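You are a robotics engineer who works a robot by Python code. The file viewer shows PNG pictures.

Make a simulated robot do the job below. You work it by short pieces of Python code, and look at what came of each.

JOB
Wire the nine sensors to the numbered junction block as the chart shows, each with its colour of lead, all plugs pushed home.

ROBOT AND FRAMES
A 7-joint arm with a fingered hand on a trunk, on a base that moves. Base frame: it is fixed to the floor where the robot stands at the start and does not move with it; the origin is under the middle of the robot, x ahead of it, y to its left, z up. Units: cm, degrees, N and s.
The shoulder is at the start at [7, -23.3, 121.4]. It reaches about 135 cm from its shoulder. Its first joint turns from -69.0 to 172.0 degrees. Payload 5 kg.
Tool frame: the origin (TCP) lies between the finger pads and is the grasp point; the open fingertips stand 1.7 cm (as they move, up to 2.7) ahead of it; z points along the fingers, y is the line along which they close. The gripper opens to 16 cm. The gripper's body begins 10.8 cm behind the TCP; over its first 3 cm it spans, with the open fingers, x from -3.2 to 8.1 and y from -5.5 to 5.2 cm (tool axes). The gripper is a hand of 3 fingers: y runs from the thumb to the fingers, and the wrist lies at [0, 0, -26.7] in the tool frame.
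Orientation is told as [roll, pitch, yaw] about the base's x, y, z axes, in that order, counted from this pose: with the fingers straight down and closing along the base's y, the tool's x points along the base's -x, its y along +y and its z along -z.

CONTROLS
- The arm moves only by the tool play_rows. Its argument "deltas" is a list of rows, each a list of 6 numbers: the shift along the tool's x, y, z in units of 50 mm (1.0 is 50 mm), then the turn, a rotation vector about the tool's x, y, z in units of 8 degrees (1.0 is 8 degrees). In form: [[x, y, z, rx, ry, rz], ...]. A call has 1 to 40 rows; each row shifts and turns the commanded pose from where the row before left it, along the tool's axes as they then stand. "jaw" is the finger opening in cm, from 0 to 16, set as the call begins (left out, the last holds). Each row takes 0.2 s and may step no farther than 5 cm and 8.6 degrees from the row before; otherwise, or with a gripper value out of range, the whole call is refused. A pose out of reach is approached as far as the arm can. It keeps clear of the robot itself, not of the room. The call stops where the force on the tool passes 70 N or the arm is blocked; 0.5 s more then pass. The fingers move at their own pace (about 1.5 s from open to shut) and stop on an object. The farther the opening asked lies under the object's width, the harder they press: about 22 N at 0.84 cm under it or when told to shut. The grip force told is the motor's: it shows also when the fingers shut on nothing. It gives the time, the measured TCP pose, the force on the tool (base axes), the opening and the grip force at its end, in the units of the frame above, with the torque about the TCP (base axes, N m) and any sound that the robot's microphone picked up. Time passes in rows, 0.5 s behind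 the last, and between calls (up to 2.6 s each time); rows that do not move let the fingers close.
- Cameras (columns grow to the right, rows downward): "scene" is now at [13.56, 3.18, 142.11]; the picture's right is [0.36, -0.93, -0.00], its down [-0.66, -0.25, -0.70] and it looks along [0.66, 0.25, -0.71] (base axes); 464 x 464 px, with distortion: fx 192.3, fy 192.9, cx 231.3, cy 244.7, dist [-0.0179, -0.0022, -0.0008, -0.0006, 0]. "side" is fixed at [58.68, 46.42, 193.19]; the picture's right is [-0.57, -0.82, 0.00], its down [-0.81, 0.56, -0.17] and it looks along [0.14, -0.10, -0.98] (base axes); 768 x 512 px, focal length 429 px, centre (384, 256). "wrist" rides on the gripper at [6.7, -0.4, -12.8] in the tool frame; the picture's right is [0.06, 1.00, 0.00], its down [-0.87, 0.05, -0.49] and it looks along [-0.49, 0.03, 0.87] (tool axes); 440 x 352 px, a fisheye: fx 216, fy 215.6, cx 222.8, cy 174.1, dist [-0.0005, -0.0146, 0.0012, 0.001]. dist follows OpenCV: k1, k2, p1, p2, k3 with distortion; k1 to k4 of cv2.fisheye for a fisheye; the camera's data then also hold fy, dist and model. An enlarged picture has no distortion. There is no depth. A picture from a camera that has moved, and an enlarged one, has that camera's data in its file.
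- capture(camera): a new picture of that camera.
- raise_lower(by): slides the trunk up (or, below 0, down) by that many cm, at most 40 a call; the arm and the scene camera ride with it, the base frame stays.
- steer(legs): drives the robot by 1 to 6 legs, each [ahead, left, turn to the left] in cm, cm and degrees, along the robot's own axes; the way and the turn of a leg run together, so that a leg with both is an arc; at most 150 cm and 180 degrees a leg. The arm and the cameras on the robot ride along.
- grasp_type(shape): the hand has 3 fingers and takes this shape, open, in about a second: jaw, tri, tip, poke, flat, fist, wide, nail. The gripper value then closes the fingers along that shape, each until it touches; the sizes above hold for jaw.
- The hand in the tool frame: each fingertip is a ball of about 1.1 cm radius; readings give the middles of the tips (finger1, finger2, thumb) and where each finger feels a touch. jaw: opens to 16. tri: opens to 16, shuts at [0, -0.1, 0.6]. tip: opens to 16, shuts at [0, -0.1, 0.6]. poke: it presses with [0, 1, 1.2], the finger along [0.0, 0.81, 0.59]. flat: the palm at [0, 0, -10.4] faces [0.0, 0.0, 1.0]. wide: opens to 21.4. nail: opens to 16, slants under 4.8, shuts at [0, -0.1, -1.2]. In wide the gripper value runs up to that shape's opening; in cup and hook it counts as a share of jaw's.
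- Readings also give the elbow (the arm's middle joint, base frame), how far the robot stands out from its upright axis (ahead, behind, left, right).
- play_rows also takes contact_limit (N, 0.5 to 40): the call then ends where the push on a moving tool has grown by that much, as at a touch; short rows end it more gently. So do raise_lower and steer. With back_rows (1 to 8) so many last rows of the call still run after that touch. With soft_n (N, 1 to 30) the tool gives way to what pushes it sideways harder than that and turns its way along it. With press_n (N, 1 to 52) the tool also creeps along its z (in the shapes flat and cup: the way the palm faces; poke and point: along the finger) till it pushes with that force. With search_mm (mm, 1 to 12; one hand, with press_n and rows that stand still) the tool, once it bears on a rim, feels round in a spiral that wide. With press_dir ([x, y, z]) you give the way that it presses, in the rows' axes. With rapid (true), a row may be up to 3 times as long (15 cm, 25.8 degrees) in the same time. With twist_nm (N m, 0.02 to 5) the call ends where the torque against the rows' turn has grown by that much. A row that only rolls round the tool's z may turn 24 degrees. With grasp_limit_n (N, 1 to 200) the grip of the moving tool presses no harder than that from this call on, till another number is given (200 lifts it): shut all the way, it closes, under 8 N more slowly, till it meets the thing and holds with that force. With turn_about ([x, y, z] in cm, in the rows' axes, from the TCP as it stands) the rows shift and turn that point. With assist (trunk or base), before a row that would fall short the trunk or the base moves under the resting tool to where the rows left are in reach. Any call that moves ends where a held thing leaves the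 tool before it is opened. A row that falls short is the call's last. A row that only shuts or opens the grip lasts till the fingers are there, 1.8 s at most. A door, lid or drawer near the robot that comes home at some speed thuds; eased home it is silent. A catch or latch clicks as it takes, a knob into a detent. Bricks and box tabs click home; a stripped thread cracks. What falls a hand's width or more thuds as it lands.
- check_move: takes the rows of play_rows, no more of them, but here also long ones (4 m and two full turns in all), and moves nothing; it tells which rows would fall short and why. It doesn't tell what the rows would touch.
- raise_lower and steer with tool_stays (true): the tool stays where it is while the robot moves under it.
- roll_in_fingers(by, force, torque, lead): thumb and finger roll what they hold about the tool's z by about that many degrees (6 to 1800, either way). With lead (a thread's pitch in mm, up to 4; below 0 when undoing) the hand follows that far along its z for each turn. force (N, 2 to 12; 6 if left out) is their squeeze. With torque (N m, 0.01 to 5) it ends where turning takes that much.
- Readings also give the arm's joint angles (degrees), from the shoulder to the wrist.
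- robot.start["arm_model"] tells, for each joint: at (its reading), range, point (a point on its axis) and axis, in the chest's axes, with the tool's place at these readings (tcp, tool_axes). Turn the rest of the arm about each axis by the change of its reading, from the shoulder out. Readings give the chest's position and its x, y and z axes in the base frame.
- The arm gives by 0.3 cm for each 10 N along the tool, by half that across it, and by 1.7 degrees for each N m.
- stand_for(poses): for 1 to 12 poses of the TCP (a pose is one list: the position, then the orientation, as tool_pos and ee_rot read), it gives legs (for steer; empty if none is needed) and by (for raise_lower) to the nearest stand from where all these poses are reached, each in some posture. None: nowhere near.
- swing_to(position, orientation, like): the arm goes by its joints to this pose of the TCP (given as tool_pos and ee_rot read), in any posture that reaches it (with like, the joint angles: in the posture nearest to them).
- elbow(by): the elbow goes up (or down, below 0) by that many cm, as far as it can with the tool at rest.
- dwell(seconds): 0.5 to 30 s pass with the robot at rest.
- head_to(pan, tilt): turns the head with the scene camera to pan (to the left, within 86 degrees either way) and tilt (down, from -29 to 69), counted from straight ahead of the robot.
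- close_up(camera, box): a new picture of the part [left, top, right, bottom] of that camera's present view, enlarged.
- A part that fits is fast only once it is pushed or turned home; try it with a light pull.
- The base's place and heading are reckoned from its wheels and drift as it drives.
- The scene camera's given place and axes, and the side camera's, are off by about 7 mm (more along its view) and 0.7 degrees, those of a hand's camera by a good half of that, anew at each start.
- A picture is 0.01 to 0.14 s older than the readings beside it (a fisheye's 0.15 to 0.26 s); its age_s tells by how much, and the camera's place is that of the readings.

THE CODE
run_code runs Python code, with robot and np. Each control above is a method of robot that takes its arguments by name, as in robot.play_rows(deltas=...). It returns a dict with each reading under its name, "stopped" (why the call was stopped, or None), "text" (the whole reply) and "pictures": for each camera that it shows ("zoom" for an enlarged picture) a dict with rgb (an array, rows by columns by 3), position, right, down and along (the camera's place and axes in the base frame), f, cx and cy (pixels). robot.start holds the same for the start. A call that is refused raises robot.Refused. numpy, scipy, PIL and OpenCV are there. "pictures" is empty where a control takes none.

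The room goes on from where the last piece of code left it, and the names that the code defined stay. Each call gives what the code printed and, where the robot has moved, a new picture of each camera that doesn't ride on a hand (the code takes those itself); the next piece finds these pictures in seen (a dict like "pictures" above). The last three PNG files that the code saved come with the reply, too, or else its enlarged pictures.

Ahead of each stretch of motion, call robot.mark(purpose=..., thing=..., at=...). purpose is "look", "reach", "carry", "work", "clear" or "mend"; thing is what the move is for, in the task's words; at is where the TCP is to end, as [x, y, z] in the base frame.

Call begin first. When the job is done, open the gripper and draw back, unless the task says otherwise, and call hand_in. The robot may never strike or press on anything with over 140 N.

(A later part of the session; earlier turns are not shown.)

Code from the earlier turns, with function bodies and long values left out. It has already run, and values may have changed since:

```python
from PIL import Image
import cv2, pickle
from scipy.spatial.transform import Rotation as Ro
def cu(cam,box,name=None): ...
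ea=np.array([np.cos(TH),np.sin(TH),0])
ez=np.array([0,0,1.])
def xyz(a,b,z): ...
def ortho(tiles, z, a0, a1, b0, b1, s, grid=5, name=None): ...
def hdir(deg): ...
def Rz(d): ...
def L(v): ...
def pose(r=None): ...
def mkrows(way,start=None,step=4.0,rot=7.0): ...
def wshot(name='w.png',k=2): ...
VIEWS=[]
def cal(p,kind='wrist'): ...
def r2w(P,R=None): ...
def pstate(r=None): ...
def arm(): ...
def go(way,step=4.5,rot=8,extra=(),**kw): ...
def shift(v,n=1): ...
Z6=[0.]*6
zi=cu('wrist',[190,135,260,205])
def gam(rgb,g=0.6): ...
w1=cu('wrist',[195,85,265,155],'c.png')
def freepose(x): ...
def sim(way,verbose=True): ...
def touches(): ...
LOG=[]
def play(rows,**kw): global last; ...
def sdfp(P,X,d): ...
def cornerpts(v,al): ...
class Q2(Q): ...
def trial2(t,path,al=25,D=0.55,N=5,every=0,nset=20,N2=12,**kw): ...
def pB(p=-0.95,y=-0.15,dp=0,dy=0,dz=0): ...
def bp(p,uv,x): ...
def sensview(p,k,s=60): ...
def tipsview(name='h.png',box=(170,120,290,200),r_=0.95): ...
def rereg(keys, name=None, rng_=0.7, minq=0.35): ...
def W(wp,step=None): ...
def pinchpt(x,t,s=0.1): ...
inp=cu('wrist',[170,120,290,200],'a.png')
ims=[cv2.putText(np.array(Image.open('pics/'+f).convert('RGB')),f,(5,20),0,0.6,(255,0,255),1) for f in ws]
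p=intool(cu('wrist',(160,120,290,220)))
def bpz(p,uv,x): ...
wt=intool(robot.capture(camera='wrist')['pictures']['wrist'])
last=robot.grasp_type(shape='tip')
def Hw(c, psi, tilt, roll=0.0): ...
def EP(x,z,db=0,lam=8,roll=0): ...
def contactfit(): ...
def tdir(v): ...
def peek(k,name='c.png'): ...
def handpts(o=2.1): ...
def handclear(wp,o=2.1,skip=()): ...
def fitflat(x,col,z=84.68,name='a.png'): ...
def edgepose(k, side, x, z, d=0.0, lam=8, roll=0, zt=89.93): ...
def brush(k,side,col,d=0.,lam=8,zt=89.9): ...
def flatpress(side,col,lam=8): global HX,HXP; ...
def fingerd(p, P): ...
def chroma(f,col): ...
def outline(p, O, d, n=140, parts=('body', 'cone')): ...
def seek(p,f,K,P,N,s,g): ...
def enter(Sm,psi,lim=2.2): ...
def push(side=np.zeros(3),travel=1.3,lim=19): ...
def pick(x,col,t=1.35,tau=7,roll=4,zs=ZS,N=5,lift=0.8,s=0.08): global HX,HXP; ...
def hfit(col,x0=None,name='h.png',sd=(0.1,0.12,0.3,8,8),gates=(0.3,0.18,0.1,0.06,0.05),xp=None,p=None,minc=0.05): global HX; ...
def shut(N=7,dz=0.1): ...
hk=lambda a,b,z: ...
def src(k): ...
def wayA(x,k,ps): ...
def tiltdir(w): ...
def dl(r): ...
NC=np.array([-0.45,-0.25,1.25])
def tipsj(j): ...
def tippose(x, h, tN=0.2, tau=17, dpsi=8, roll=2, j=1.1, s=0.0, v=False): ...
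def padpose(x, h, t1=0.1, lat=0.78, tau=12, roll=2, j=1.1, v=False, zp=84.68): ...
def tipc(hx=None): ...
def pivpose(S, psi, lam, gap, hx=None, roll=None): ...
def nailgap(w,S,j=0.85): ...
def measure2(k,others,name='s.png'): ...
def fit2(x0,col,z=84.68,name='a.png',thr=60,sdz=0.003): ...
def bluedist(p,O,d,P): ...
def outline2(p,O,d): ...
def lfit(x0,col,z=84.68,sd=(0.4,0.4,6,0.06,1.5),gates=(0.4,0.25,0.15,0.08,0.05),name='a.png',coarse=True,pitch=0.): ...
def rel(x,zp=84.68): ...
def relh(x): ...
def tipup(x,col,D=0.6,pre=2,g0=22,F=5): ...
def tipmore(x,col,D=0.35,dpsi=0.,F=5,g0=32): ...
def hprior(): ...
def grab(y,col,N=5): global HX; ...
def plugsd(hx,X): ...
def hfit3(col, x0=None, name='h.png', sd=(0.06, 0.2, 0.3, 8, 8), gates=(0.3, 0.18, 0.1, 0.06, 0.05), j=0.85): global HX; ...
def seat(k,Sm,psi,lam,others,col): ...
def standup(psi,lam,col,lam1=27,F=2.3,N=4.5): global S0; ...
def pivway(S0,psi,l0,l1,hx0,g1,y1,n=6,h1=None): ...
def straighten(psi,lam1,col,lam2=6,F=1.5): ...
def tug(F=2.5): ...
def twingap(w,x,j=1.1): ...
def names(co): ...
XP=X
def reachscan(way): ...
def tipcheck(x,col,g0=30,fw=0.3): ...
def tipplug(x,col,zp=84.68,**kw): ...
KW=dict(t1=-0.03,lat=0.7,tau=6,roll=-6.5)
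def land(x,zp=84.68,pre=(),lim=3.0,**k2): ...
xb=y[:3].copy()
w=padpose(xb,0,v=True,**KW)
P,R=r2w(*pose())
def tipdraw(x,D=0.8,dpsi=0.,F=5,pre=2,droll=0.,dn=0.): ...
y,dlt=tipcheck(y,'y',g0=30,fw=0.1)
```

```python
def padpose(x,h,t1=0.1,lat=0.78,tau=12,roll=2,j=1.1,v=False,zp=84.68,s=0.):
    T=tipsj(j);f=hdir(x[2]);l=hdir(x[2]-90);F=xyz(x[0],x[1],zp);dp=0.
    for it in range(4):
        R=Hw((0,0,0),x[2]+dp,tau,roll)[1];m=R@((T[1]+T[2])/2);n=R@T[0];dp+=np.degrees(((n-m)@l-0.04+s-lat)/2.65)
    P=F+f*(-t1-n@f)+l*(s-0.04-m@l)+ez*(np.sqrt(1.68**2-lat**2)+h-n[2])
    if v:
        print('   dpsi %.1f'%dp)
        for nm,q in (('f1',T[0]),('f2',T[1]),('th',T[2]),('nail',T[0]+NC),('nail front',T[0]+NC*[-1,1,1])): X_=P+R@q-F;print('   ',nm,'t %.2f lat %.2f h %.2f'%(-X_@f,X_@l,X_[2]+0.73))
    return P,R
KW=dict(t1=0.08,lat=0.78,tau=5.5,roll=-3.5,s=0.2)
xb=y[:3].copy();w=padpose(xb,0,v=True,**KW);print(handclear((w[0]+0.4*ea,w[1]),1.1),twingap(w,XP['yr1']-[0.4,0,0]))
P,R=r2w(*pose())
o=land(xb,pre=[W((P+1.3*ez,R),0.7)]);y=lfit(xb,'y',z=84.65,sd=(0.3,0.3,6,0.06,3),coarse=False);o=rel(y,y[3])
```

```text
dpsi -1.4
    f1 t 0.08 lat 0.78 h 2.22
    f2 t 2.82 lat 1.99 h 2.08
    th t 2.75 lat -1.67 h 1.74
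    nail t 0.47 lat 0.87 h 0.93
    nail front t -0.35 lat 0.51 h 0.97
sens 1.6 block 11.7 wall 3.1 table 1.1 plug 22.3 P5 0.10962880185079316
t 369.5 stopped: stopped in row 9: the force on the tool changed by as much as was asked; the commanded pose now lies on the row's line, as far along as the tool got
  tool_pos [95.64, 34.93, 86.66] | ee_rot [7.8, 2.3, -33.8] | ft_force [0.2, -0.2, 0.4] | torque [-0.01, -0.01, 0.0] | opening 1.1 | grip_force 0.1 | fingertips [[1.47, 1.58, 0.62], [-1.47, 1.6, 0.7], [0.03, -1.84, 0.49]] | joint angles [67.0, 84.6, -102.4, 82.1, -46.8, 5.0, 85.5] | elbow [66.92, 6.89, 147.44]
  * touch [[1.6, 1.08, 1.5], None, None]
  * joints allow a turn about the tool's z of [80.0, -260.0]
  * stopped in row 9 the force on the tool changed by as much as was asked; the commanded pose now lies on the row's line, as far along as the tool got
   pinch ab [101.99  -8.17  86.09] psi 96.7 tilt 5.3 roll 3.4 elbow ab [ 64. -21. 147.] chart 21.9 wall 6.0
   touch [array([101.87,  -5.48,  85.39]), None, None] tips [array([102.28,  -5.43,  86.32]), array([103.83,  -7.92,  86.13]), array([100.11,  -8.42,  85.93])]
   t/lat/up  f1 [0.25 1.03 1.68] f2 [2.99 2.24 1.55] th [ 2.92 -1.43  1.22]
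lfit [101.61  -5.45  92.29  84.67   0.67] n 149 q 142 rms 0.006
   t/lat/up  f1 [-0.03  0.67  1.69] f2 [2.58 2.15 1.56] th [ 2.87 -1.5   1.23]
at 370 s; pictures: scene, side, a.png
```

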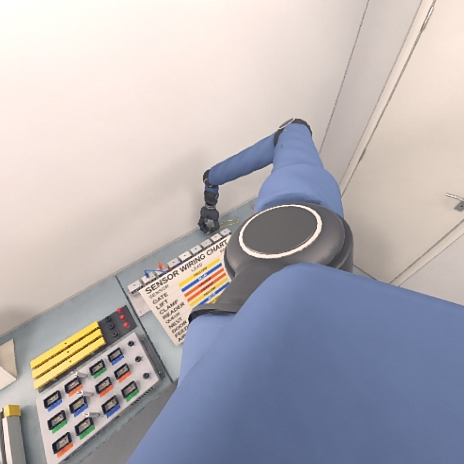

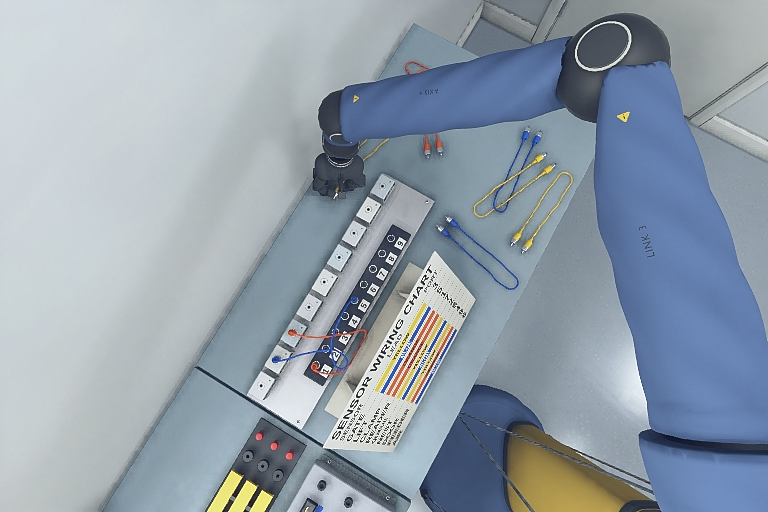

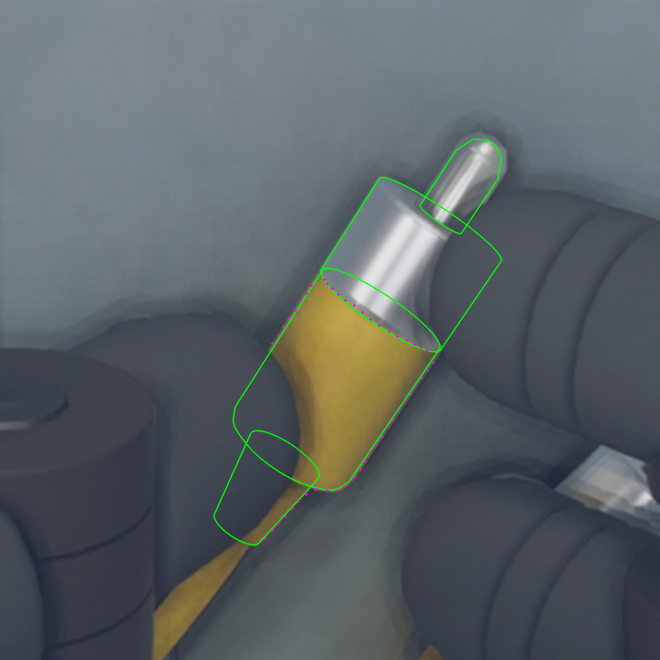

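```python
def tipstroke(x,dn=0.3,D=0.68,dn2=0.08,lat=0.):
    r=play(shift(-dn*ez,2)+[Z6]+shift(D*hdir(x[2])+lat*hdir(x[2]-90)-dn2*ez,5));f=np.array(r['ft_force']);print('tip F fwd %.1f lat %.1f up %.1f'%(f@hdir(x[2]),f@hdir(x[2]-90),f[2]),pstate());touches()
tipstroke(y,dn=0.36,D=0.68);y,dlt=tipcheck(y,'y',g0=23)
```

```text
tip F fwd 0.2 lat 0.1 up 0.5 pinch ab [101.98  -7.65  85.79] psi 96.6 tilt 5.4 roll 3.5
   touch [array([101.8 ,  -5.35,  85.31]), None, None] tips [array([102.34,  -4.88,  85.98]), array([103.82,  -7.4 ,  85.83]), array([100.23,  -7.8 ,  85.6 ])]
lfit [101.52  -5.52 105.25  84.66   0.39] n 148 q 133 rms 0.008
   t/lat/up  f1 [-0.43  0.89  1.4 ] f2 [2.44 1.75 1.27] th [ 1.91 -1.88  0.94]
   pitch -0.4 t 2.17 delta 1.15
at 372 s; pictures: scene, side, a.png
```

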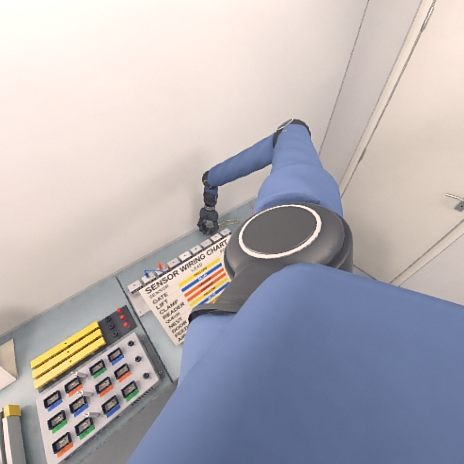

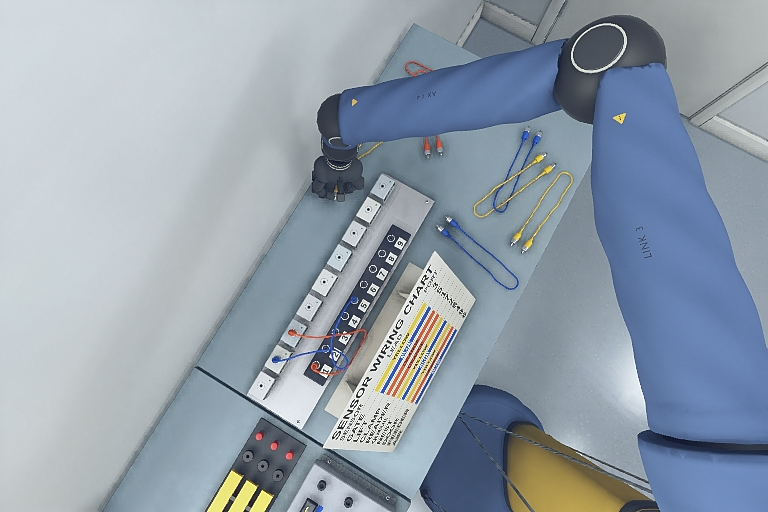

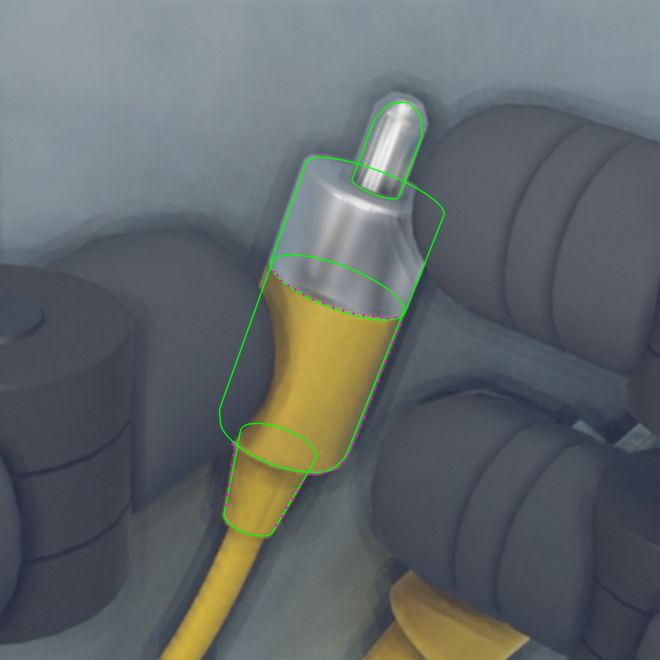

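```python
KW=dict(t1=0.14,lat=0.62,tau=0.5,roll=-11,s=0.12)
xb=np.array([101.6,-5.5,100.]);w=padpose(xb,0,v=True,**KW);print(handclear((w[0]+0.4*ea-0.4*ez,w[1]),1.1),twingap((w[0]-0.4*ez,w[1]),XP['yr1']-[0.4,0,0]));print(sim([w]))
P,R=r2w(*pose())
go([W((P+1.0*ez,R),0.7),W(padpose(xb,1.1,**KW),0.7)],rot=5)
y=lfit(xb,'y');o=rel(y,y[3])
```

```text
dpsi 0.2
    f1 t 0.14 lat 0.62 h 2.29
    f2 t 2.85 lat 1.88 h 2.55
    th t 2.89 lat -1.72 h 1.74
    nail t 0.64 lat 0.88 h 1.06
    nail front t -0.18 lat 0.51 h 0.98
sens 1.5 block 11.6 wall 3.7 table 0.9 plug 20.7 P5 -0.060469425124959564
    [102.  -8.  87.] [  66.   87. -103.   88.  -39.   -4.   83.] m 41 chart 19.1 wall 6.6
(40.92465004923069, 19.11802301727768, 6.6220109649459005, 0.004089000604976434)
t 373.4 stopped: None
  tool_pos [95.69, 34.91, 87.48] | ee_rot [12.7, -5.3, -30.9] | ft_force [0.2, 0.2, 0.2] | torque [-0.01, 0.03, -0.04] | opening 1.06 | grip_force 0.1 | fingertips [[1.57, 1.57, 0.58], [-1.47, 1.6, 0.7], [0.04, -1.69, 0.53]] | joint angles [65.5, 87.8, -102.2, 89.2, -40.0, -4.8, 83.4] | elbow [65.39, 4.32, 148.52]
  * joints allow a turn about the tool's z of [90.0, -250.0]
   pinch ab [102.13  -8.23  87.01] psi 100.3 tilt 0.4 roll 11.0 elbow ab [ 61. -23. 149.] chart 19.5 wall 7.7
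lfit [101.85  -5.6   89.08  84.69  -0.22] n 119 q 116 rms 0.004
   t/lat/up  f1 [-0.18  0.4   2.44] f2 [2.24 2.14 2.7 ] th [ 2.97 -1.37  1.9 ]
at 373 s; pictures: scene, side, a.png
```

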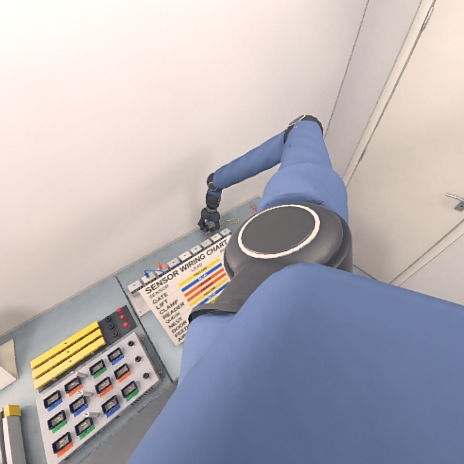

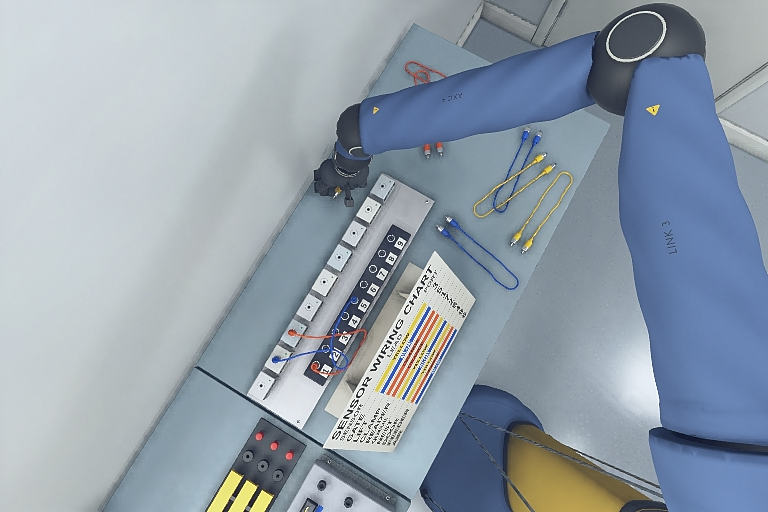

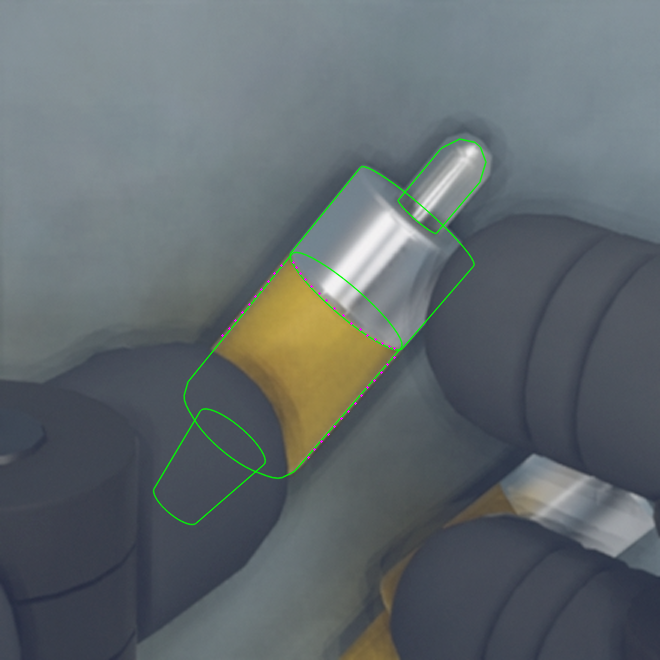

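```python
def nailclear(w,x,zp=84.68):
    T=tipsj(1.1);O,d=freepose(np.r_[x[:3],zp,0]);u=np.linspace(-1,1,19)[:,None];P=w[0]+(T[0]+np.c_[0.45*u,-0.25+0*u,1.25+0*u])@w[1].T;t=(P-O)@d;r=np.linalg.norm(P-O-t[:,None]*d,axis=1)-0.73
    return np.where(t>0,r,np.hypot(np.maximum(r,0),t)).min()
x0_=np.array([100.,0,0])
for t1 in (0.0,0.15):
  for s_ in (0.0,0.15):
    for tau,roll in ((11,2),(8,0),(5,-4),(2,-7),(0,-11),(4,-11),(-4,-15)):
        for lat in np.arange(0.3,1.2,0.02):
            w=padpose(x0_,0,t1=t1,lat=lat,tau=tau,roll=roll,s=s_)
            if nailclear(w,x0_)>0: break
        T=tipsj(1.1);h=[(w[0]+w[1]@q)[2]-83.95 for q in T];nth=min((w[0]+w[1]@(T[2]+[sx*0.45,0.27,1.42]))[2]-83.95 for sx in (-1,1))
        print('t1 %.2f s %.2f tau %d roll %d: lat %.2f phi %.0f f1 %.2f f2 %.2f th %.2f thumbnail %.2f'%(t1,s_,tau,roll,lat,np.degrees(np.arcsin(lat/1.68)),*h,nth))
```

```text
t1 0.00 s 0.00 tau 11 roll 2: lat 0.86 phi 31 f1 2.17 f2 1.65 th 1.67 thumbnail 0.22
t1 0.00 s 0.00 tau 8 roll 0: lat 0.84 phi 30 f1 2.18 f2 1.85 th 1.74 thumbnail 0.31
t1 0.00 s 0.00 tau 5 roll -4: lat 0.76 phi 27 f1 2.23 f2 2.12 th 1.76 thumbnail 0.38
t1 0.00 s 0.00 tau 2 roll -7: lat 0.74 phi 26 f1 2.24 f2 2.34 th 1.79 thumbnail 0.41
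t1 0.00 s 0.00 tau 0 roll -11: lat 0.66 phi 23 f1 2.27 f2 2.56 th 1.75 thumbnail 0.39
t1 0.00 s 0.00 tau 4 roll -11: lat 0.60 phi 21 f1 2.30 f2 2.40 th 1.59 thumbnail 0.26
t1 0.00 s 0.00 tau -4 roll -15: lat 0.60 phi 21 f1 2.30 f2 2.85 th 1.80 thumbnail 0.43
t1 0.00 s 0.15 tau 11 roll 2: lat 0.86 phi 31 f1 2.17 f2 1.65 th 1.67 thumbnail 0.22
t1 0.00 s 0.15 tau 8 roll 0: lat 0.84 phi 30 f1 2.18 f2 1.85 th 1.74 thumbnail 0.31
t1 0.00 s 0.15 tau 5 roll -4: lat 0.76 phi 27 f1 2.23 f2 2.12 th 1.76 thumbnail 0.38
t1 0.00 s 0.15 tau 2 roll -7: lat 0.74 phi 26 f1 2.24 f2 2.34 th 1.79 thumbnail 0.41
t1 0.00 s 0.15 tau 0 roll -11: lat 0.66 phi 23 f1 2.27 f2 2.56 th 1.75 thumbnail 0.39
t1 0.00 s 0.15 tau 4 roll -11: lat 0.60 phi 21 f1 2.30 f2 2.40 th 1.59 thumbnail 0.26
t1 0.00 s 0.15 tau -4 roll -15: lat 0.60 phi 21 f1 2.30 f2 2.85 th 1.80 thumbnail 0.43
t1 0.15 s 0.00 tau 11 roll 2: lat 0.90 phi 32 f1 2.15 f2 1.63 th 1.65 thumbnail 0.20
t1 0.15 s 0.00 tau 8 roll 0: lat 0.90 phi 32 f1 2.15 f2 1.81 th 1.70 thumbnail 0.28
t1 0.15 s 0.00 tau 5 roll -4: lat 0.82 phi 29 f1 2.20 f2 2.09 th 1.73 thumbnail 0.35
t1 0.15 s 0.00 tau 2 roll -7: lat 0.80 phi 28 f1 2.21 f2 2.31 th 1.75 thumbnail 0.38
t1 0.15 s 0.00 tau 0 roll -11: lat 0.72 phi 25 f1 2.25 f2 2.53 th 1.72 thumbnail 0.36
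t1 0.15 s 0.00 tau 4 roll -11: lat 0.66 phi 23 f1 2.27 f2 2.37 th 1.56 thumbnail 0.24
t1 0.15 s 0.00 tau -4 roll -15: lat 0.66 phi 23 f1 2.27 f2 2.83 th 1.77 thumbnail 0.41
t1 0.15 s 0.15 tau 11 roll 2: lat 0.90 phi 32 f1 2.15 f2 1.63 th 1.65 thumbnail 0.20
t1 0.15 s 0.15 tau 8 roll 0: lat 0.90 phi 32 f1 2.15 f2 1.81 th 1.70 thumbnail 0.28
t1 0.15 s 0.15 tau 5 roll -4: lat 0.82 phi 29 f1 2.20 f2 2.09 th 1.73 thumbnail 0.35
t1 0.15 s 0.15 tau 2 roll -7: lat 0.80 phi 28 f1 2.21 f2 2.31 th 1.75 thumbnail 0.38
t1 0.15 s 0.15 tau 0 roll -11: lat 0.72 phi 25 f1 2.25 f2 2.53 th 1.72 thumbnail 0.36
t1 0.15 s 0.15 tau 4 roll -11: lat 0.68 phi 24 f1 2.27 f2 2.36 th 1.56 thumbnail 0.23
t1 0.15 s 0.15 tau -4 roll -15: lat 0.68 phi 24 f1 2.27 f2 2.82 th 1.77 thumbnail 0.40
at 373 s; pictures: none, as the robot has not moved
```

```python
KW=dict(t1=0.03,lat=0.68,tau=1.5,roll=-10,s=0.1)
xb=y[:3].copy();o=land(xb,lim=4.0);F0=last['ft_force'][2]
r=play(shift(-max(0.1,(7-F0)/13)*ez,3)+[Z6,Z6]);print('pressed',r['mean force']);touches()
y=lfit(xb,'y',z=84.6,sd=(0.3,0.3,6,0.08,3),coarse=False);o=rel(y,y[3])
```

```text
t 375.9 stopped: stopped in row 10: the force on the tool changed by as much as was asked; the commanded pose now lies on the row's line, as far along as the tool got
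  tool_pos [95.34, 34.72, 86.45] | ee_rot [12.4, -3.7, -43.7] | ft_force [1.1, 1.7, 1.3] | torque [0.06, 0.01, 0.0] | opening 1.02 | grip_force 0.0 | fingertips [[1.49, 1.73, 0.67], [-1.47, 1.6, 0.7], [0.04, -1.69, 0.53]] | joint angles [64.1, 86.7, -101.3, 88.5, -40.8, -6.2, 96.8] | elbow [66.09, 5.22, 147.95]
  * touch [[1.69, 1.06, 1.25], None, None]
  * joints allow a turn about the tool's z of [70.0, -270.0]
  * stopped in row 10 the force on the tool changed by as much as was asked; the commanded pose now lies on the row's line, as far along as the tool got
   pinch ab [101.57  -8.32  85.96] psi 87.2 tilt 1.8 roll 10.1 elbow ab [ 62. -22. 148.] chart 19.0 wall 7.6
   touch [array([101.9 ,  -5.63,  85.35]), None, None] tips [array([102.45,  -5.58,  86.07]), array([103.42,  -8.38,  86.21]), array([99.86, -8.2 , 85.57])]
   t/lat/up  f1 [0.01 0.46 1.45] f2 [2.77 1.63 1.63] th [ 2.68 -1.97  0.88]
pressed [2.01, 0.89, 8.43]
   touch [array([102.01,  -5.47,  85.44]), None, array([100.17,  -7.8 ,  84.41])] tips [array([102.37,  -5.47,  86.04]), array([103.47,  -8.27,  86.08]), array([99.91, -8.07, 85.43])]
lfit [101.6   -5.52  92.96  84.66   0.72] n 138 q 128 rms 0.007
   t/lat/up  f1 [0.03 0.77 1.35] f2 [2.86 1.74 1.53] th [ 2.52 -1.85  0.77]
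at 377 s; pictures: scene, side, a.png
```

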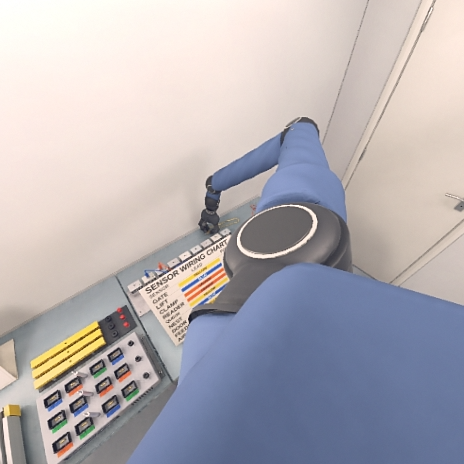

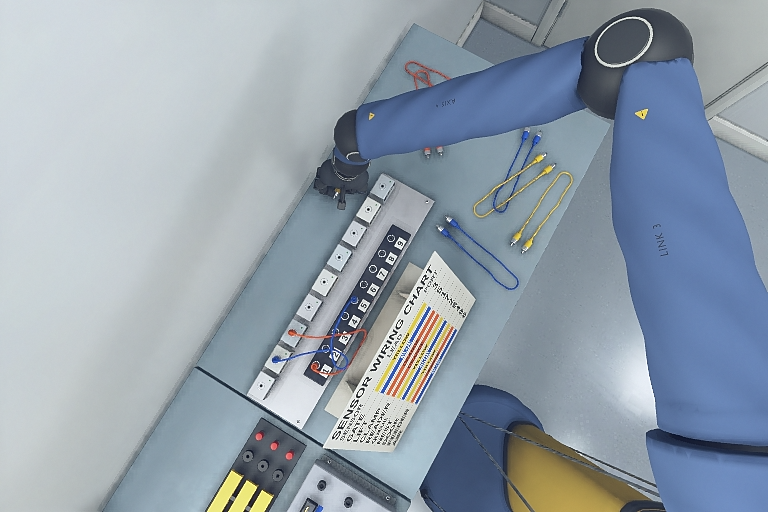

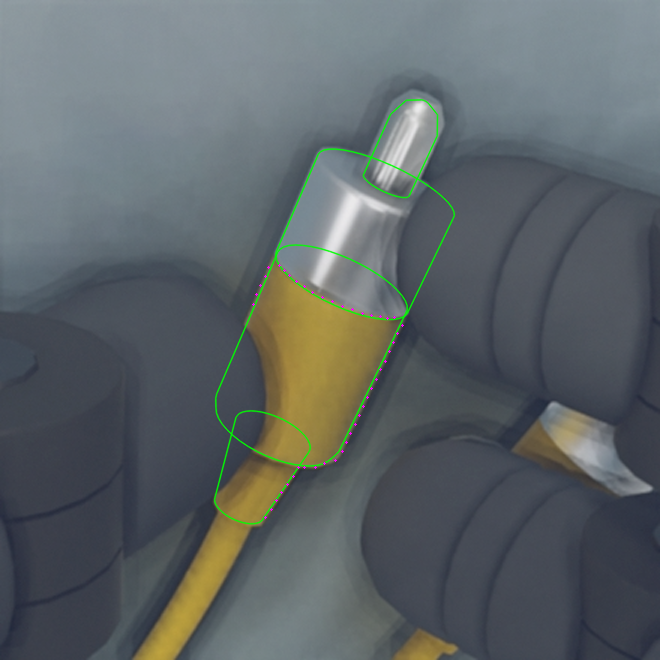

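```python
P,R=pose();Ft=R.T@np.array(last['mean force']);Tt=R.T@np.array(last['torque']);print('tool force',Ft,'torque',Tt,'-> centre of pressure x,y',-Tt[1]/Ft[2]*100+1.5*Ft[0]/Ft[2],Tt[0]/Ft[2]*100+1.5*Ft[1]/Ft[2])
def tipstroke(x,D=0.7,dn=0.0,dtau=0.,dn2=0.0,lat=0.):
    P,R=r2w(*pose());c=P+R@tipsj(1.1)[0];Q=Ro.from_rotvec(np.radians(dtau)*hdir(x[2]-90)).as_matrix();way=[]
    if dn or dtau: way.append(W((c-dn*ez+Q@(P-c),Q@R),0.15))
    way.append(W((c-(dn+dn2)*ez+D*hdir(x[2])+lat*hdir(x[2]-90)+Q@(P-c),Q@R),0.15))
    r=play(mkrows(way,rot=2));f=np.array(r['ft_force']);print('tip F fwd %.1f lat %.1f up %.1f'%(f@hdir(x[2]),f@hdir(x[2]-90),f[2]),pstate());touches()
tipstroke(y,D=0.7,dtau=-2.5,dn=0.0,dn2=0.03);y,dlt=tipcheck(y,'y',g0=20)
```

```text
tool force [-1.37  3.81 -7.71] torque [-0.09  0.06  0.07] -> centre of pressure x,y 1.0705165052538927 0.4257099646896336
tip F fwd -1.0 lat 2.2 up 5.4 pinch ab [101.52  -7.63  85.86] psi 87.8 tilt -0.5 roll 10.4
   touch [array([101.64,  -5.19,  85.24]), array([102.46,  -7.7 ,  85.72]), array([99.92, -7.04, 84.4 ])] tips [array([102.18,  -4.99,  85.71]), array([103.37,  -7.67,  86.11]), array([99.8 , -7.52, 85.46])]
lfit [101.24  -5.37 105.46  84.65 -13.58] n 148 q 130 rms 0.010
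   t/lat/up  f1 [-0.17  1.09  1.28] f2 [2.8  1.45 1.57] th [ 1.73 -1.99  0.81]
   pitch 13.6 t 2.47 delta 0.63
at 379 s; pictures: scene, side, a.png
```

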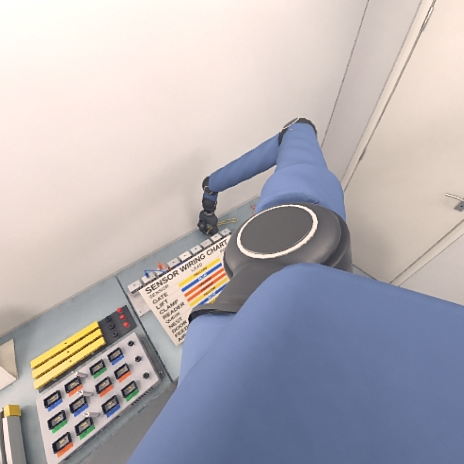

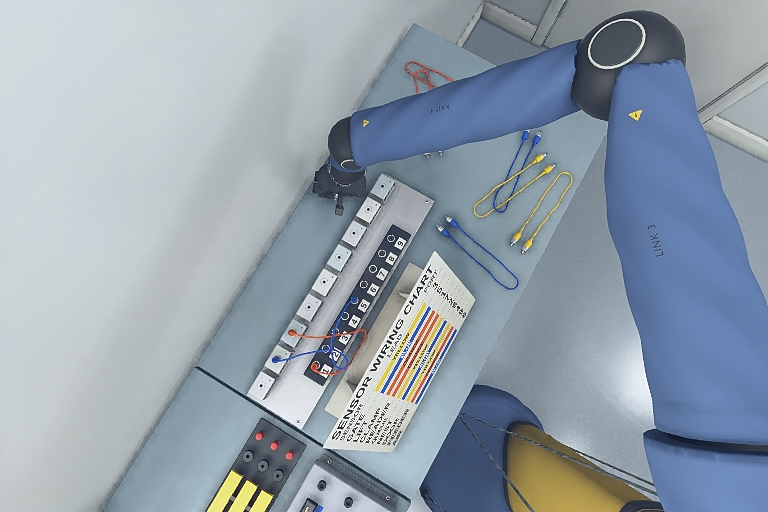

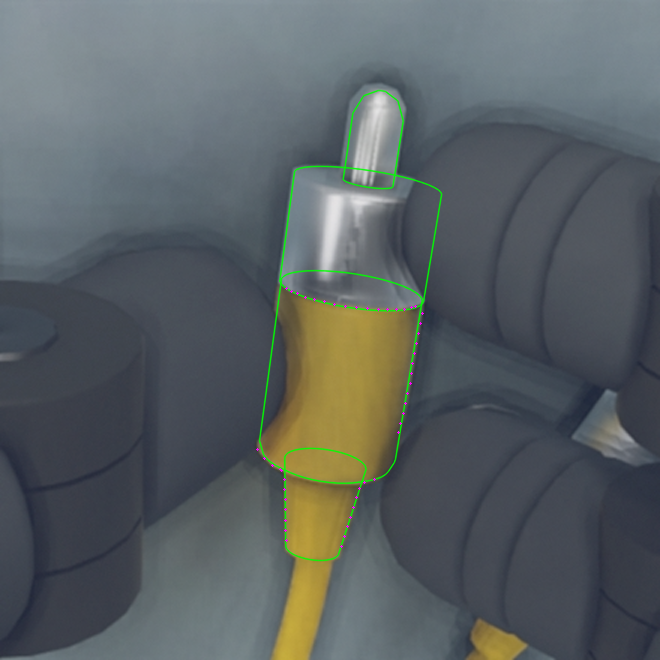

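```python
KW=dict(t1=0.12,lat=0.82,tau=10.5,roll=1.5,s=0.17)
xb=np.array([101.8,-5.6,91.]);w=padpose(xb,0,v=True,**KW);print(handclear((w[0]+0.4*ea-0.2*ez,w[1]),1.1),twingap((w[0]-0.2*ez,w[1]),XP['yr1']-[0.4,0,0]))
P,R=r2w(*pose())
go([W((P+1.1*ez,R),0.7),W(padpose(xb,0.9,**KW),0.7)],rot=5)
y=lfit(xb,'y');o=rel(y,y[3])
```

```text
dpsi -2.3
    f1 t 0.12 lat 0.82 h 2.20
    f2 t 2.85 lat 1.97 h 1.71
    th t 2.71 lat -1.71 h 1.70
    nail t 0.40 lat 0.79 h 0.87
    nail front t -0.43 lat 0.46 h 1.01
sens 1.8 block 11.9 wall 2.3 table 0.5 plug 24.3 P5 -0.5483638931952095
t 382.4 stopped: None
  tool_pos [95.82, 34.83, 87.13] | ee_rot [5.5, 8.7, -41.8] | ft_force [0.3, -0.1, -0.1] | torque [0.04, 0.07, 0.01] | opening 1.1 | grip_force 0.1 | fingertips [[1.49, 1.67, 0.57], [-1.47, 1.6, 0.7], [-0.01, -1.76, 0.5]] | joint angles [64.6, 83.2, -98.9, 77.0, -50.2, 12.6, 90.9] | elbow [67.47, 7.96, 146.85]
  * joints allow a turn about the tool's z of [80.0, -260.0]
   pinch ab [101.97  -8.33  86.49] psi 88.8 tilt 10.2 roll -1.3 elbow ab [ 65. -20. 147.] chart 23.4 wall 5.0
lfit [102.4   -5.04  90.41  84.72   1.32] n 165 q 137 rms 0.012
   t/lat/up  f1 [0.61 0.26 2.21] f2 [3.32 1.44 1.74] th [ 3.23 -2.24  1.72]
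at 382 s; pictures: scene, side, a.png
```

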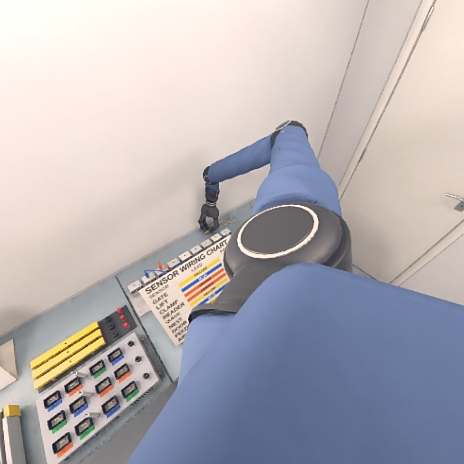

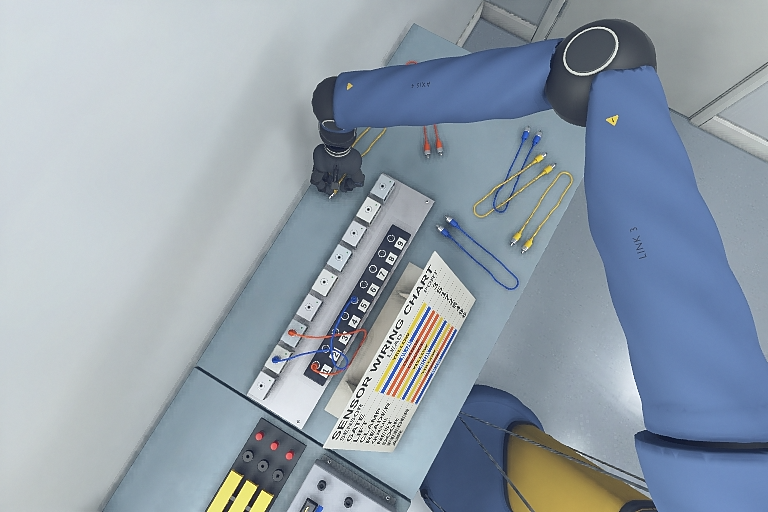

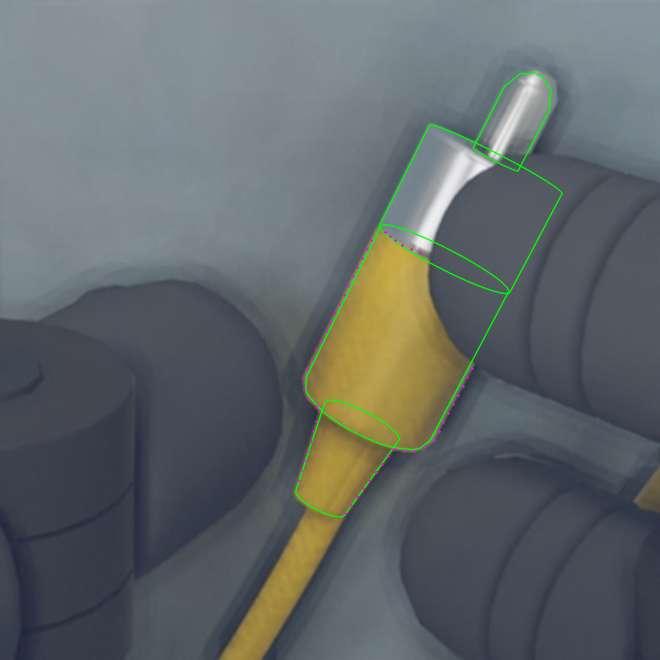

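```python
wshot();w_=cal(robot.capture(camera='wrist')['pictures']['wrist']);ortho([cal(cu('wrist',[220,100,330,210])),],84.68,100,110,-14,-2,60,grid=1,name='m.png');pass
```

```text
at 382 s; pictures: w.png, m.png
```

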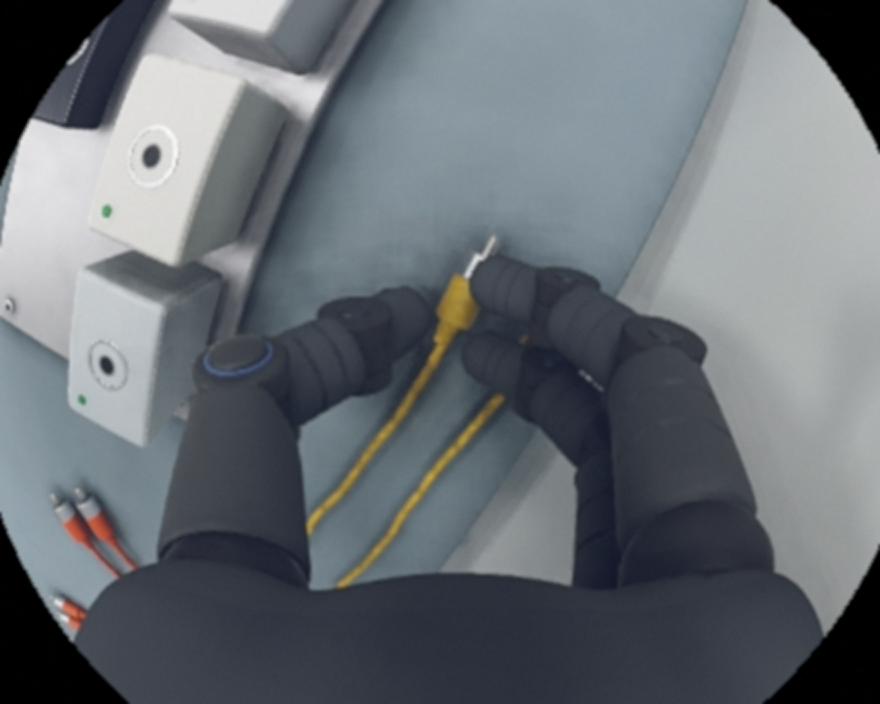

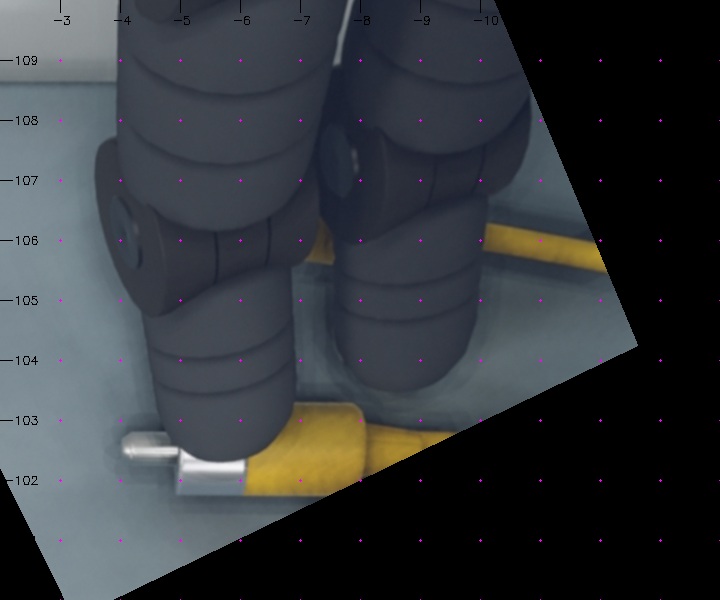

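```python
def land2(x,col,zp=84.68,lim=2.5):
    kw=dict(KW,zp=zp)
    go([W(padpose(x,0.55,**kw),0.5)],rot=5,jaw=1.1);y=lfit(x,col,z=zp,coarse=False,name=None);rel(y,y[3])
    go([W(padpose(y,0.25,**kw),0.2),W(padpose(y,-0.6,**kw),0.15)],rot=3,contact_limit=lim);touches()
    y=lfit(y,col,z=zp-0.02,sd=(0.3,0.3,6,0.06,3),coarse=False);return y,rel(y,y[3])
y,o=land2(y[:3],'y')
```

```text
t 383.1 stopped: None
  tool_pos [96.16, 35.44, 86.76] | ee_rot [5.1, 9.3, -42.7] | ft_force [-0.3, -1.1, -0.1] | torque [0.01, -0.02, 0.01] | opening 1.11 | grip_force 0.1 | fingertips [[1.49, 1.67, 0.57], [-1.47, 1.6, 0.7], [-0.01, -1.76, 0.5]] | joint angles [64.4, 82.2, -98.7, 75.6, -50.6, 13.5, 91.5] | elbow [67.92, 8.96, 146.38]
  * joints allow a turn about the tool's z of [80.0, -270.0]
   pinch ab [102.52  -7.92  86.11] psi 88.0 tilt 10.6 roll -1.9 elbow ab [ 66. -19. 146.] chart 23.3 wall 4.3
lfit [102.62  -4.93  88.86  84.7    1.16] n 139 q 119 rms 0.012
   t/lat/up  f1 [0.3  0.64 1.87] f2 [3.   1.85 1.37] th [ 2.95 -1.83  1.39]
t 385.2 stopped: stopped in row 7: the force on the tool changed by as much as was asked; the commanded pose now lies on the row's line, as far along as the tool got
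  tool_pos [96.29, 35.7, 86.28] | ee_rot [5.8, 9.0, -43.8] | ft_force [0.5, 0.2, 1.9] | torque [0.02, 0.04, 0.01] | opening 0.99 | grip_force 0.1 | fingertips [[1.44, 1.63, 0.67], [-1.47, 1.6, 0.7], [-0.01, -1.76, 0.5]] | joint angles [63.7, 82.3, -98.5, 76.1, -49.1, 12.9, 93.1] | elbow [67.54, 8.46, 146.39]
  * touch [[1.55, 0.97, 1.42], None, None]
  * joints allow a turn about the tool's z of [80.0, -270.0]
  * stopped in row 7 the force on the tool changed by as much as was asked; the commanded pose now lies on the row's line, as far along as the tool got
   pinch ab [102.74  -7.74  85.64] psi 86.7 tilt 10.6 roll -1.2 elbow ab [ 65. -20. 146.] chart 22.9 wall 4.4
   touch [array([102.96,  -5.11,  85.22]), None, None] tips [array([103.58,  -5.12,  86.01]), array([104.6 ,  -7.8 ,  85.52]), array([100.94,  -7.66,  85.61])]
lfit [102.65  -5.04  91.25  84.71   1.73] n 156 q 137 rms 0.009
   t/lat/up  f1 [0.07 0.88 1.4 ] f2 [2.84 1.93 0.91] th [ 2.56 -1.74  0.88]
at 385 s; pictures: scene, side, a.png
```

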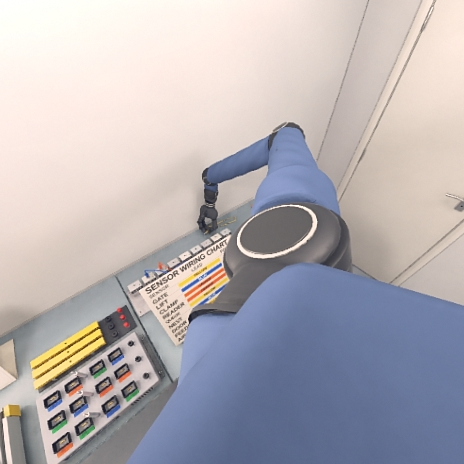

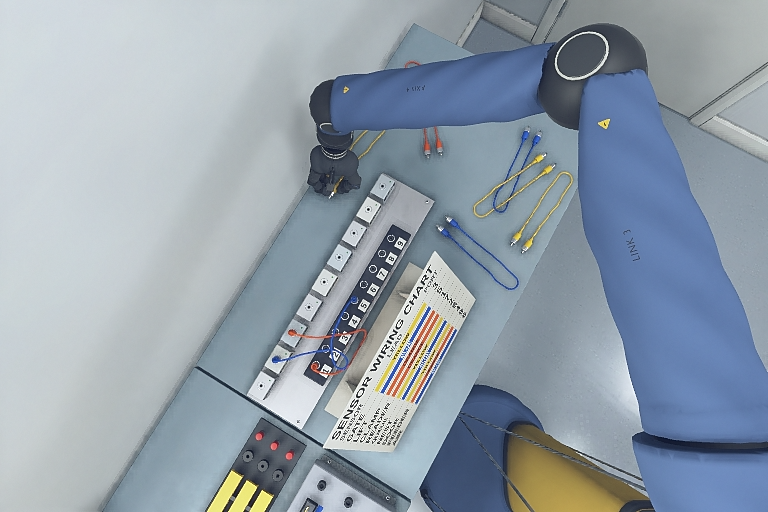

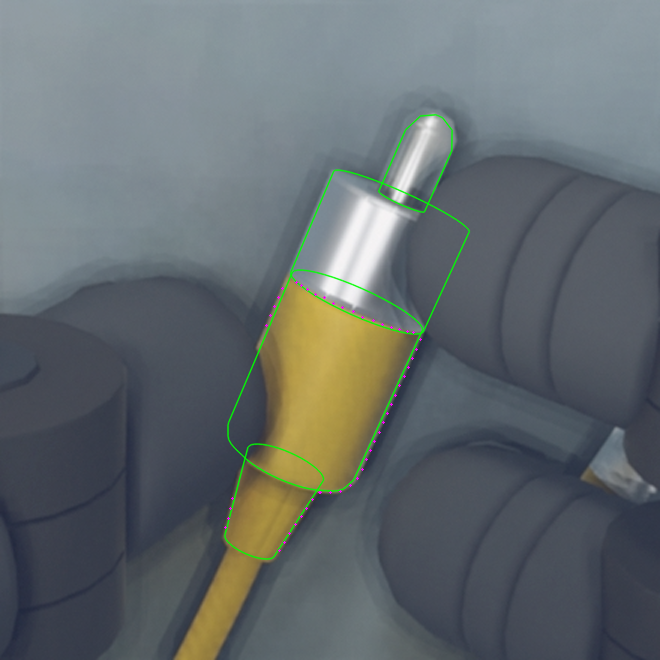

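```python
tipdraw(y,D=0.58,dpsi=-4,F=3,pre=1);y,dlt=tipcheck(y,'y',g0=25,fw=0.2)
```

```text
tip None F fwd 0.9 lat -0.3 up 1.5 pinch ab [102.47  -7.05  85.58] psi 82.6 tilt 10.3 roll -1.4
   touch [array([102.78,  -4.71,  85.25]), None, array([100.95,  -7.19,  84.2 ])] tips [array([103.46,  -4.45,  86.05]), array([104.32,  -7.24,  85.46]), array([100.68,  -6.83,  85.56])]
lfit [102.37  -4.82  94.    84.66   0.86] n 159 q 142 rms 0.009
   t/lat/up  f1 [-0.29  1.1   1.37] f2 [2.59 1.81 0.9 ] th [ 1.87 -1.8   0.88]
   pitch -0.9 t 2.21 delta 0.95
at 387 s; pictures: scene, side, a.png
```

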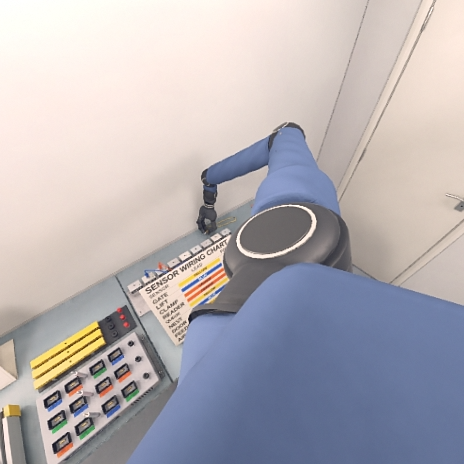

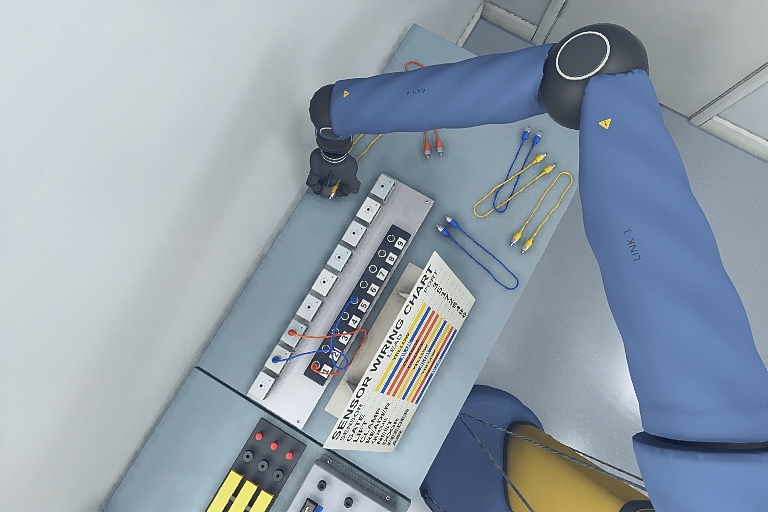

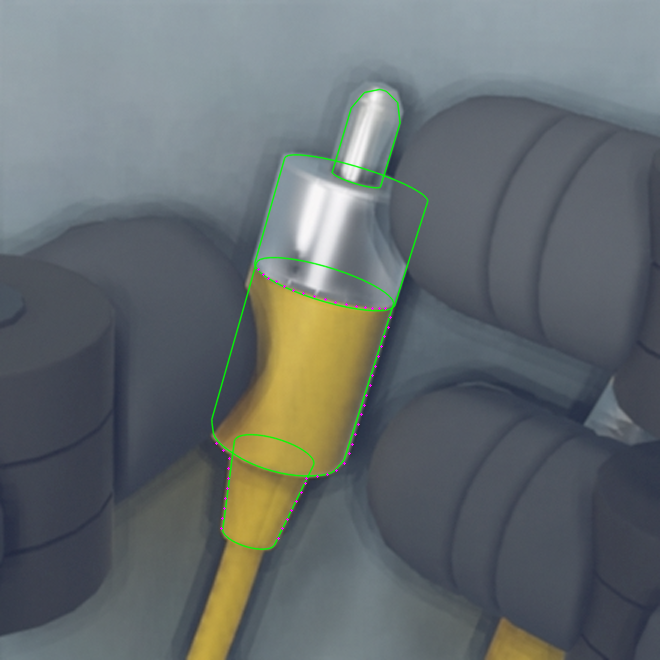

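```python
import os,glob
fs=sorted(glob.glob('*.png'),key=os.path.getmtime);print(os.getcwd(),len(fs));print([f for f in fs if 'zoom' not in f][:400])
print(LOG[3]['fingertips'],LOG[4]['fingertips'],robot.start.get('shape'))
```

```text
/workdir/runs/start0 12
['map.png', 'b.png', 's0.png', 'w0.png', 'sc.png', 'sd.png', 'c.png', 's.png', 'h.png', 'w.png', 'm.png', 'a.png']
[[1.54, 2.3, -1.23], [-1.49, 2.18, -1.18], [-0.04, -2.47, -1.25]] [[1.51, 2.01, 0.59], [-1.58, 2.04, 0.56], [0.06, -2.24, 0.47]] jaw
at 387 s; pictures: none, as the robot has not moved
```

```python
found=[]
def scan(o,path,depth=0):
    if isinstance(o,dict):
        if 'rgb' in o and hasattr(o['rgb'],'shape'): found.append((path,o['rgb'].shape,o.get('model')));return
        if depth<3:
            for k,v in list(o.items())[:60]: scan(v,f'{path}[{k!r}]',depth+1)
    elif isinstance(o,(list,tuple)) and depth<3:
        for i,v in enumerate(o[:40]): scan(v,f'{path}[{i}]',depth+1)
    elif isinstance(o,np.ndarray) and o.ndim==3 and o.shape[2]==3 and o.shape[0]>200: found.append((path,o.shape,'arr'))
for k,v in list(globals().items()):
    if not k.startswith('_') and k not in('found',): scan(v,k)
print([f for f in found if f[1][:2]!=(512,768)])
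print(robot.start['text'][:1500])
```

```text
[("seen['scene']", (464, 464, 3), 'radial'), ('A', (464, 464, 3), None), ('C', (464, 464, 3), None), ('p', (440, 440, 3), None), ('sc', (464, 464, 3), 'radial'), ('Z', (464, 464, 3), None), ('ims[0]', (352, 440, 3), 'arr'), ('ims[1]', (352, 440, 3), 'arr'), ('ims[2]', (352, 440, 3), 'arr'), ('ims[3]', (352, 440, 3), 'arr'), ('ims[4]', (352, 440, 3), 'arr'), ('ims[5]', (352, 440, 3), 'arr'), ('ims[6]', (352, 440, 3), 'arr'), ('ims[7]', (352, 440, 3), 'arr'), ('ims[8]', (352, 440, 3), 'arr'), ('ims[9]', (352, 440, 3), 'arr'), ('ims[10]', (352, 440, 3), 'arr'), ('ims[11]', (352, 440, 3), 'arr'), ('ims[12]', (352, 440, 3), 'arr'), ('ims[13]', (352, 440, 3), 'arr'), ('ims[14]', (352, 440, 3), 'arr'), ('ims[15]', (352, 440, 3), 'arr'), ('w_', (352, 440, 3), 'fisheye'), ("VIEWS[0]['pic']", (352, 440, 3), 'fisheye'), ('Z1', (464, 464, 3), None), ('zi', (440, 440, 3), None), ('S0c', (464, 464, 3), 'radial'), ('w1', (440, 440, 3), None), ('wt', (352, 440, 3), 'fisheye'), ('ims2[0]', (480, 480, 3), 'arr'), ('ims2[1]', (480, 480, 3), 'arr'), ('inp', (440, 440, 3), None)]
time: 0.0
tool_pos: [28.82, 38.63, 119.3]
ee_rot: [0.0, 0.1, 0.0]
ft_force: [-0.2, -0.1, -0.5]
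torque: [0.01, -0.02, -0.01]
opening: 15.97
grip_force: 0.2
shape: jaw
fingertips: [[1.51, 9.03, 0.73], [-1.51, 8.97, 0.7], [0.0, -9.2, 0.42]]
joint angles: [129.7, -19.3, -72.2, 101.9, -83.7, 36.6, 129.2]
elbow: [45.99, -1.5, 155.23]
trunk travel left (down, up): [-60.4, 33.6]
robot x, y, heading: [-0.03, -0.11, -0.1]
stands out: [56.8, 28.0, 48.8, 32.1]
chest position: [0.31, 0.05, 121.29]
chest axes: [[1.0, 0.0, -0.003], [0.0, 1.0, -0.0003], [0.003, 0.0003, 1.0]]
head pan, tilt: [21.1, 45.0]
at 387 s; pictures: none, as the robot has not moved
```

```python
L_=[VIEWS[0]['pic']['rgb'],wt['rgb'],w_['rgb'],ims[0],cv2.resize(p['rgb'] if isinstance(p,dict) else p,(440,352)),cv2.resize(zi['rgb'] if isinstance(zi,dict) else zi,(440,352)),cv2.resize(w1['rgb'] if isinstance(w1,dict) else w1,(440,352)),cv2.resize(inp['rgb'] if isinstance(inp,dict) else inp,(440,352)),ims[15]]
Image.fromarray(gam(np.vstack([np.hstack(L_[i:i+3]) for i in (0,3,6)]).astype(np.uint8),0.7)).save('m.png')
print(robot.start['pictures'].keys(), {k:type(v) for k,v in robot.start.items()})
```

```text
dict_keys(['scene', 'wrist', 'side']) {'stopped': <class 'NoneType'>, 'text': <class 'str'>, 'time': <class 'float'>, 'tool_pos': <class 'list'>, 'ee_rot': <class 'list'>, 'ft_force': <class 'list'>, 'torque': <class 'list'>, 'opening': <class 'float'>, 'grip_force': <class 'float'>, 'shape': <class 'str'>, 'fingertips': <class 'list'>, 'joint angles': <class 'list'>, 'elbow': <class 'list'>, 'trunk travel left (down, up)': <class 'list'>, 'robot x, y, heading': <class 'list'>, 'stands out': <class 'list'>, 'chest position': <class 'list'>, 'chest axes': <class 'list'>, 'head pan, tilt': <class 'list'>, 'pictures': <class 'dict'>, 'arm_model': <class 'dict'>}
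at 387 s; pictures: m.png
```

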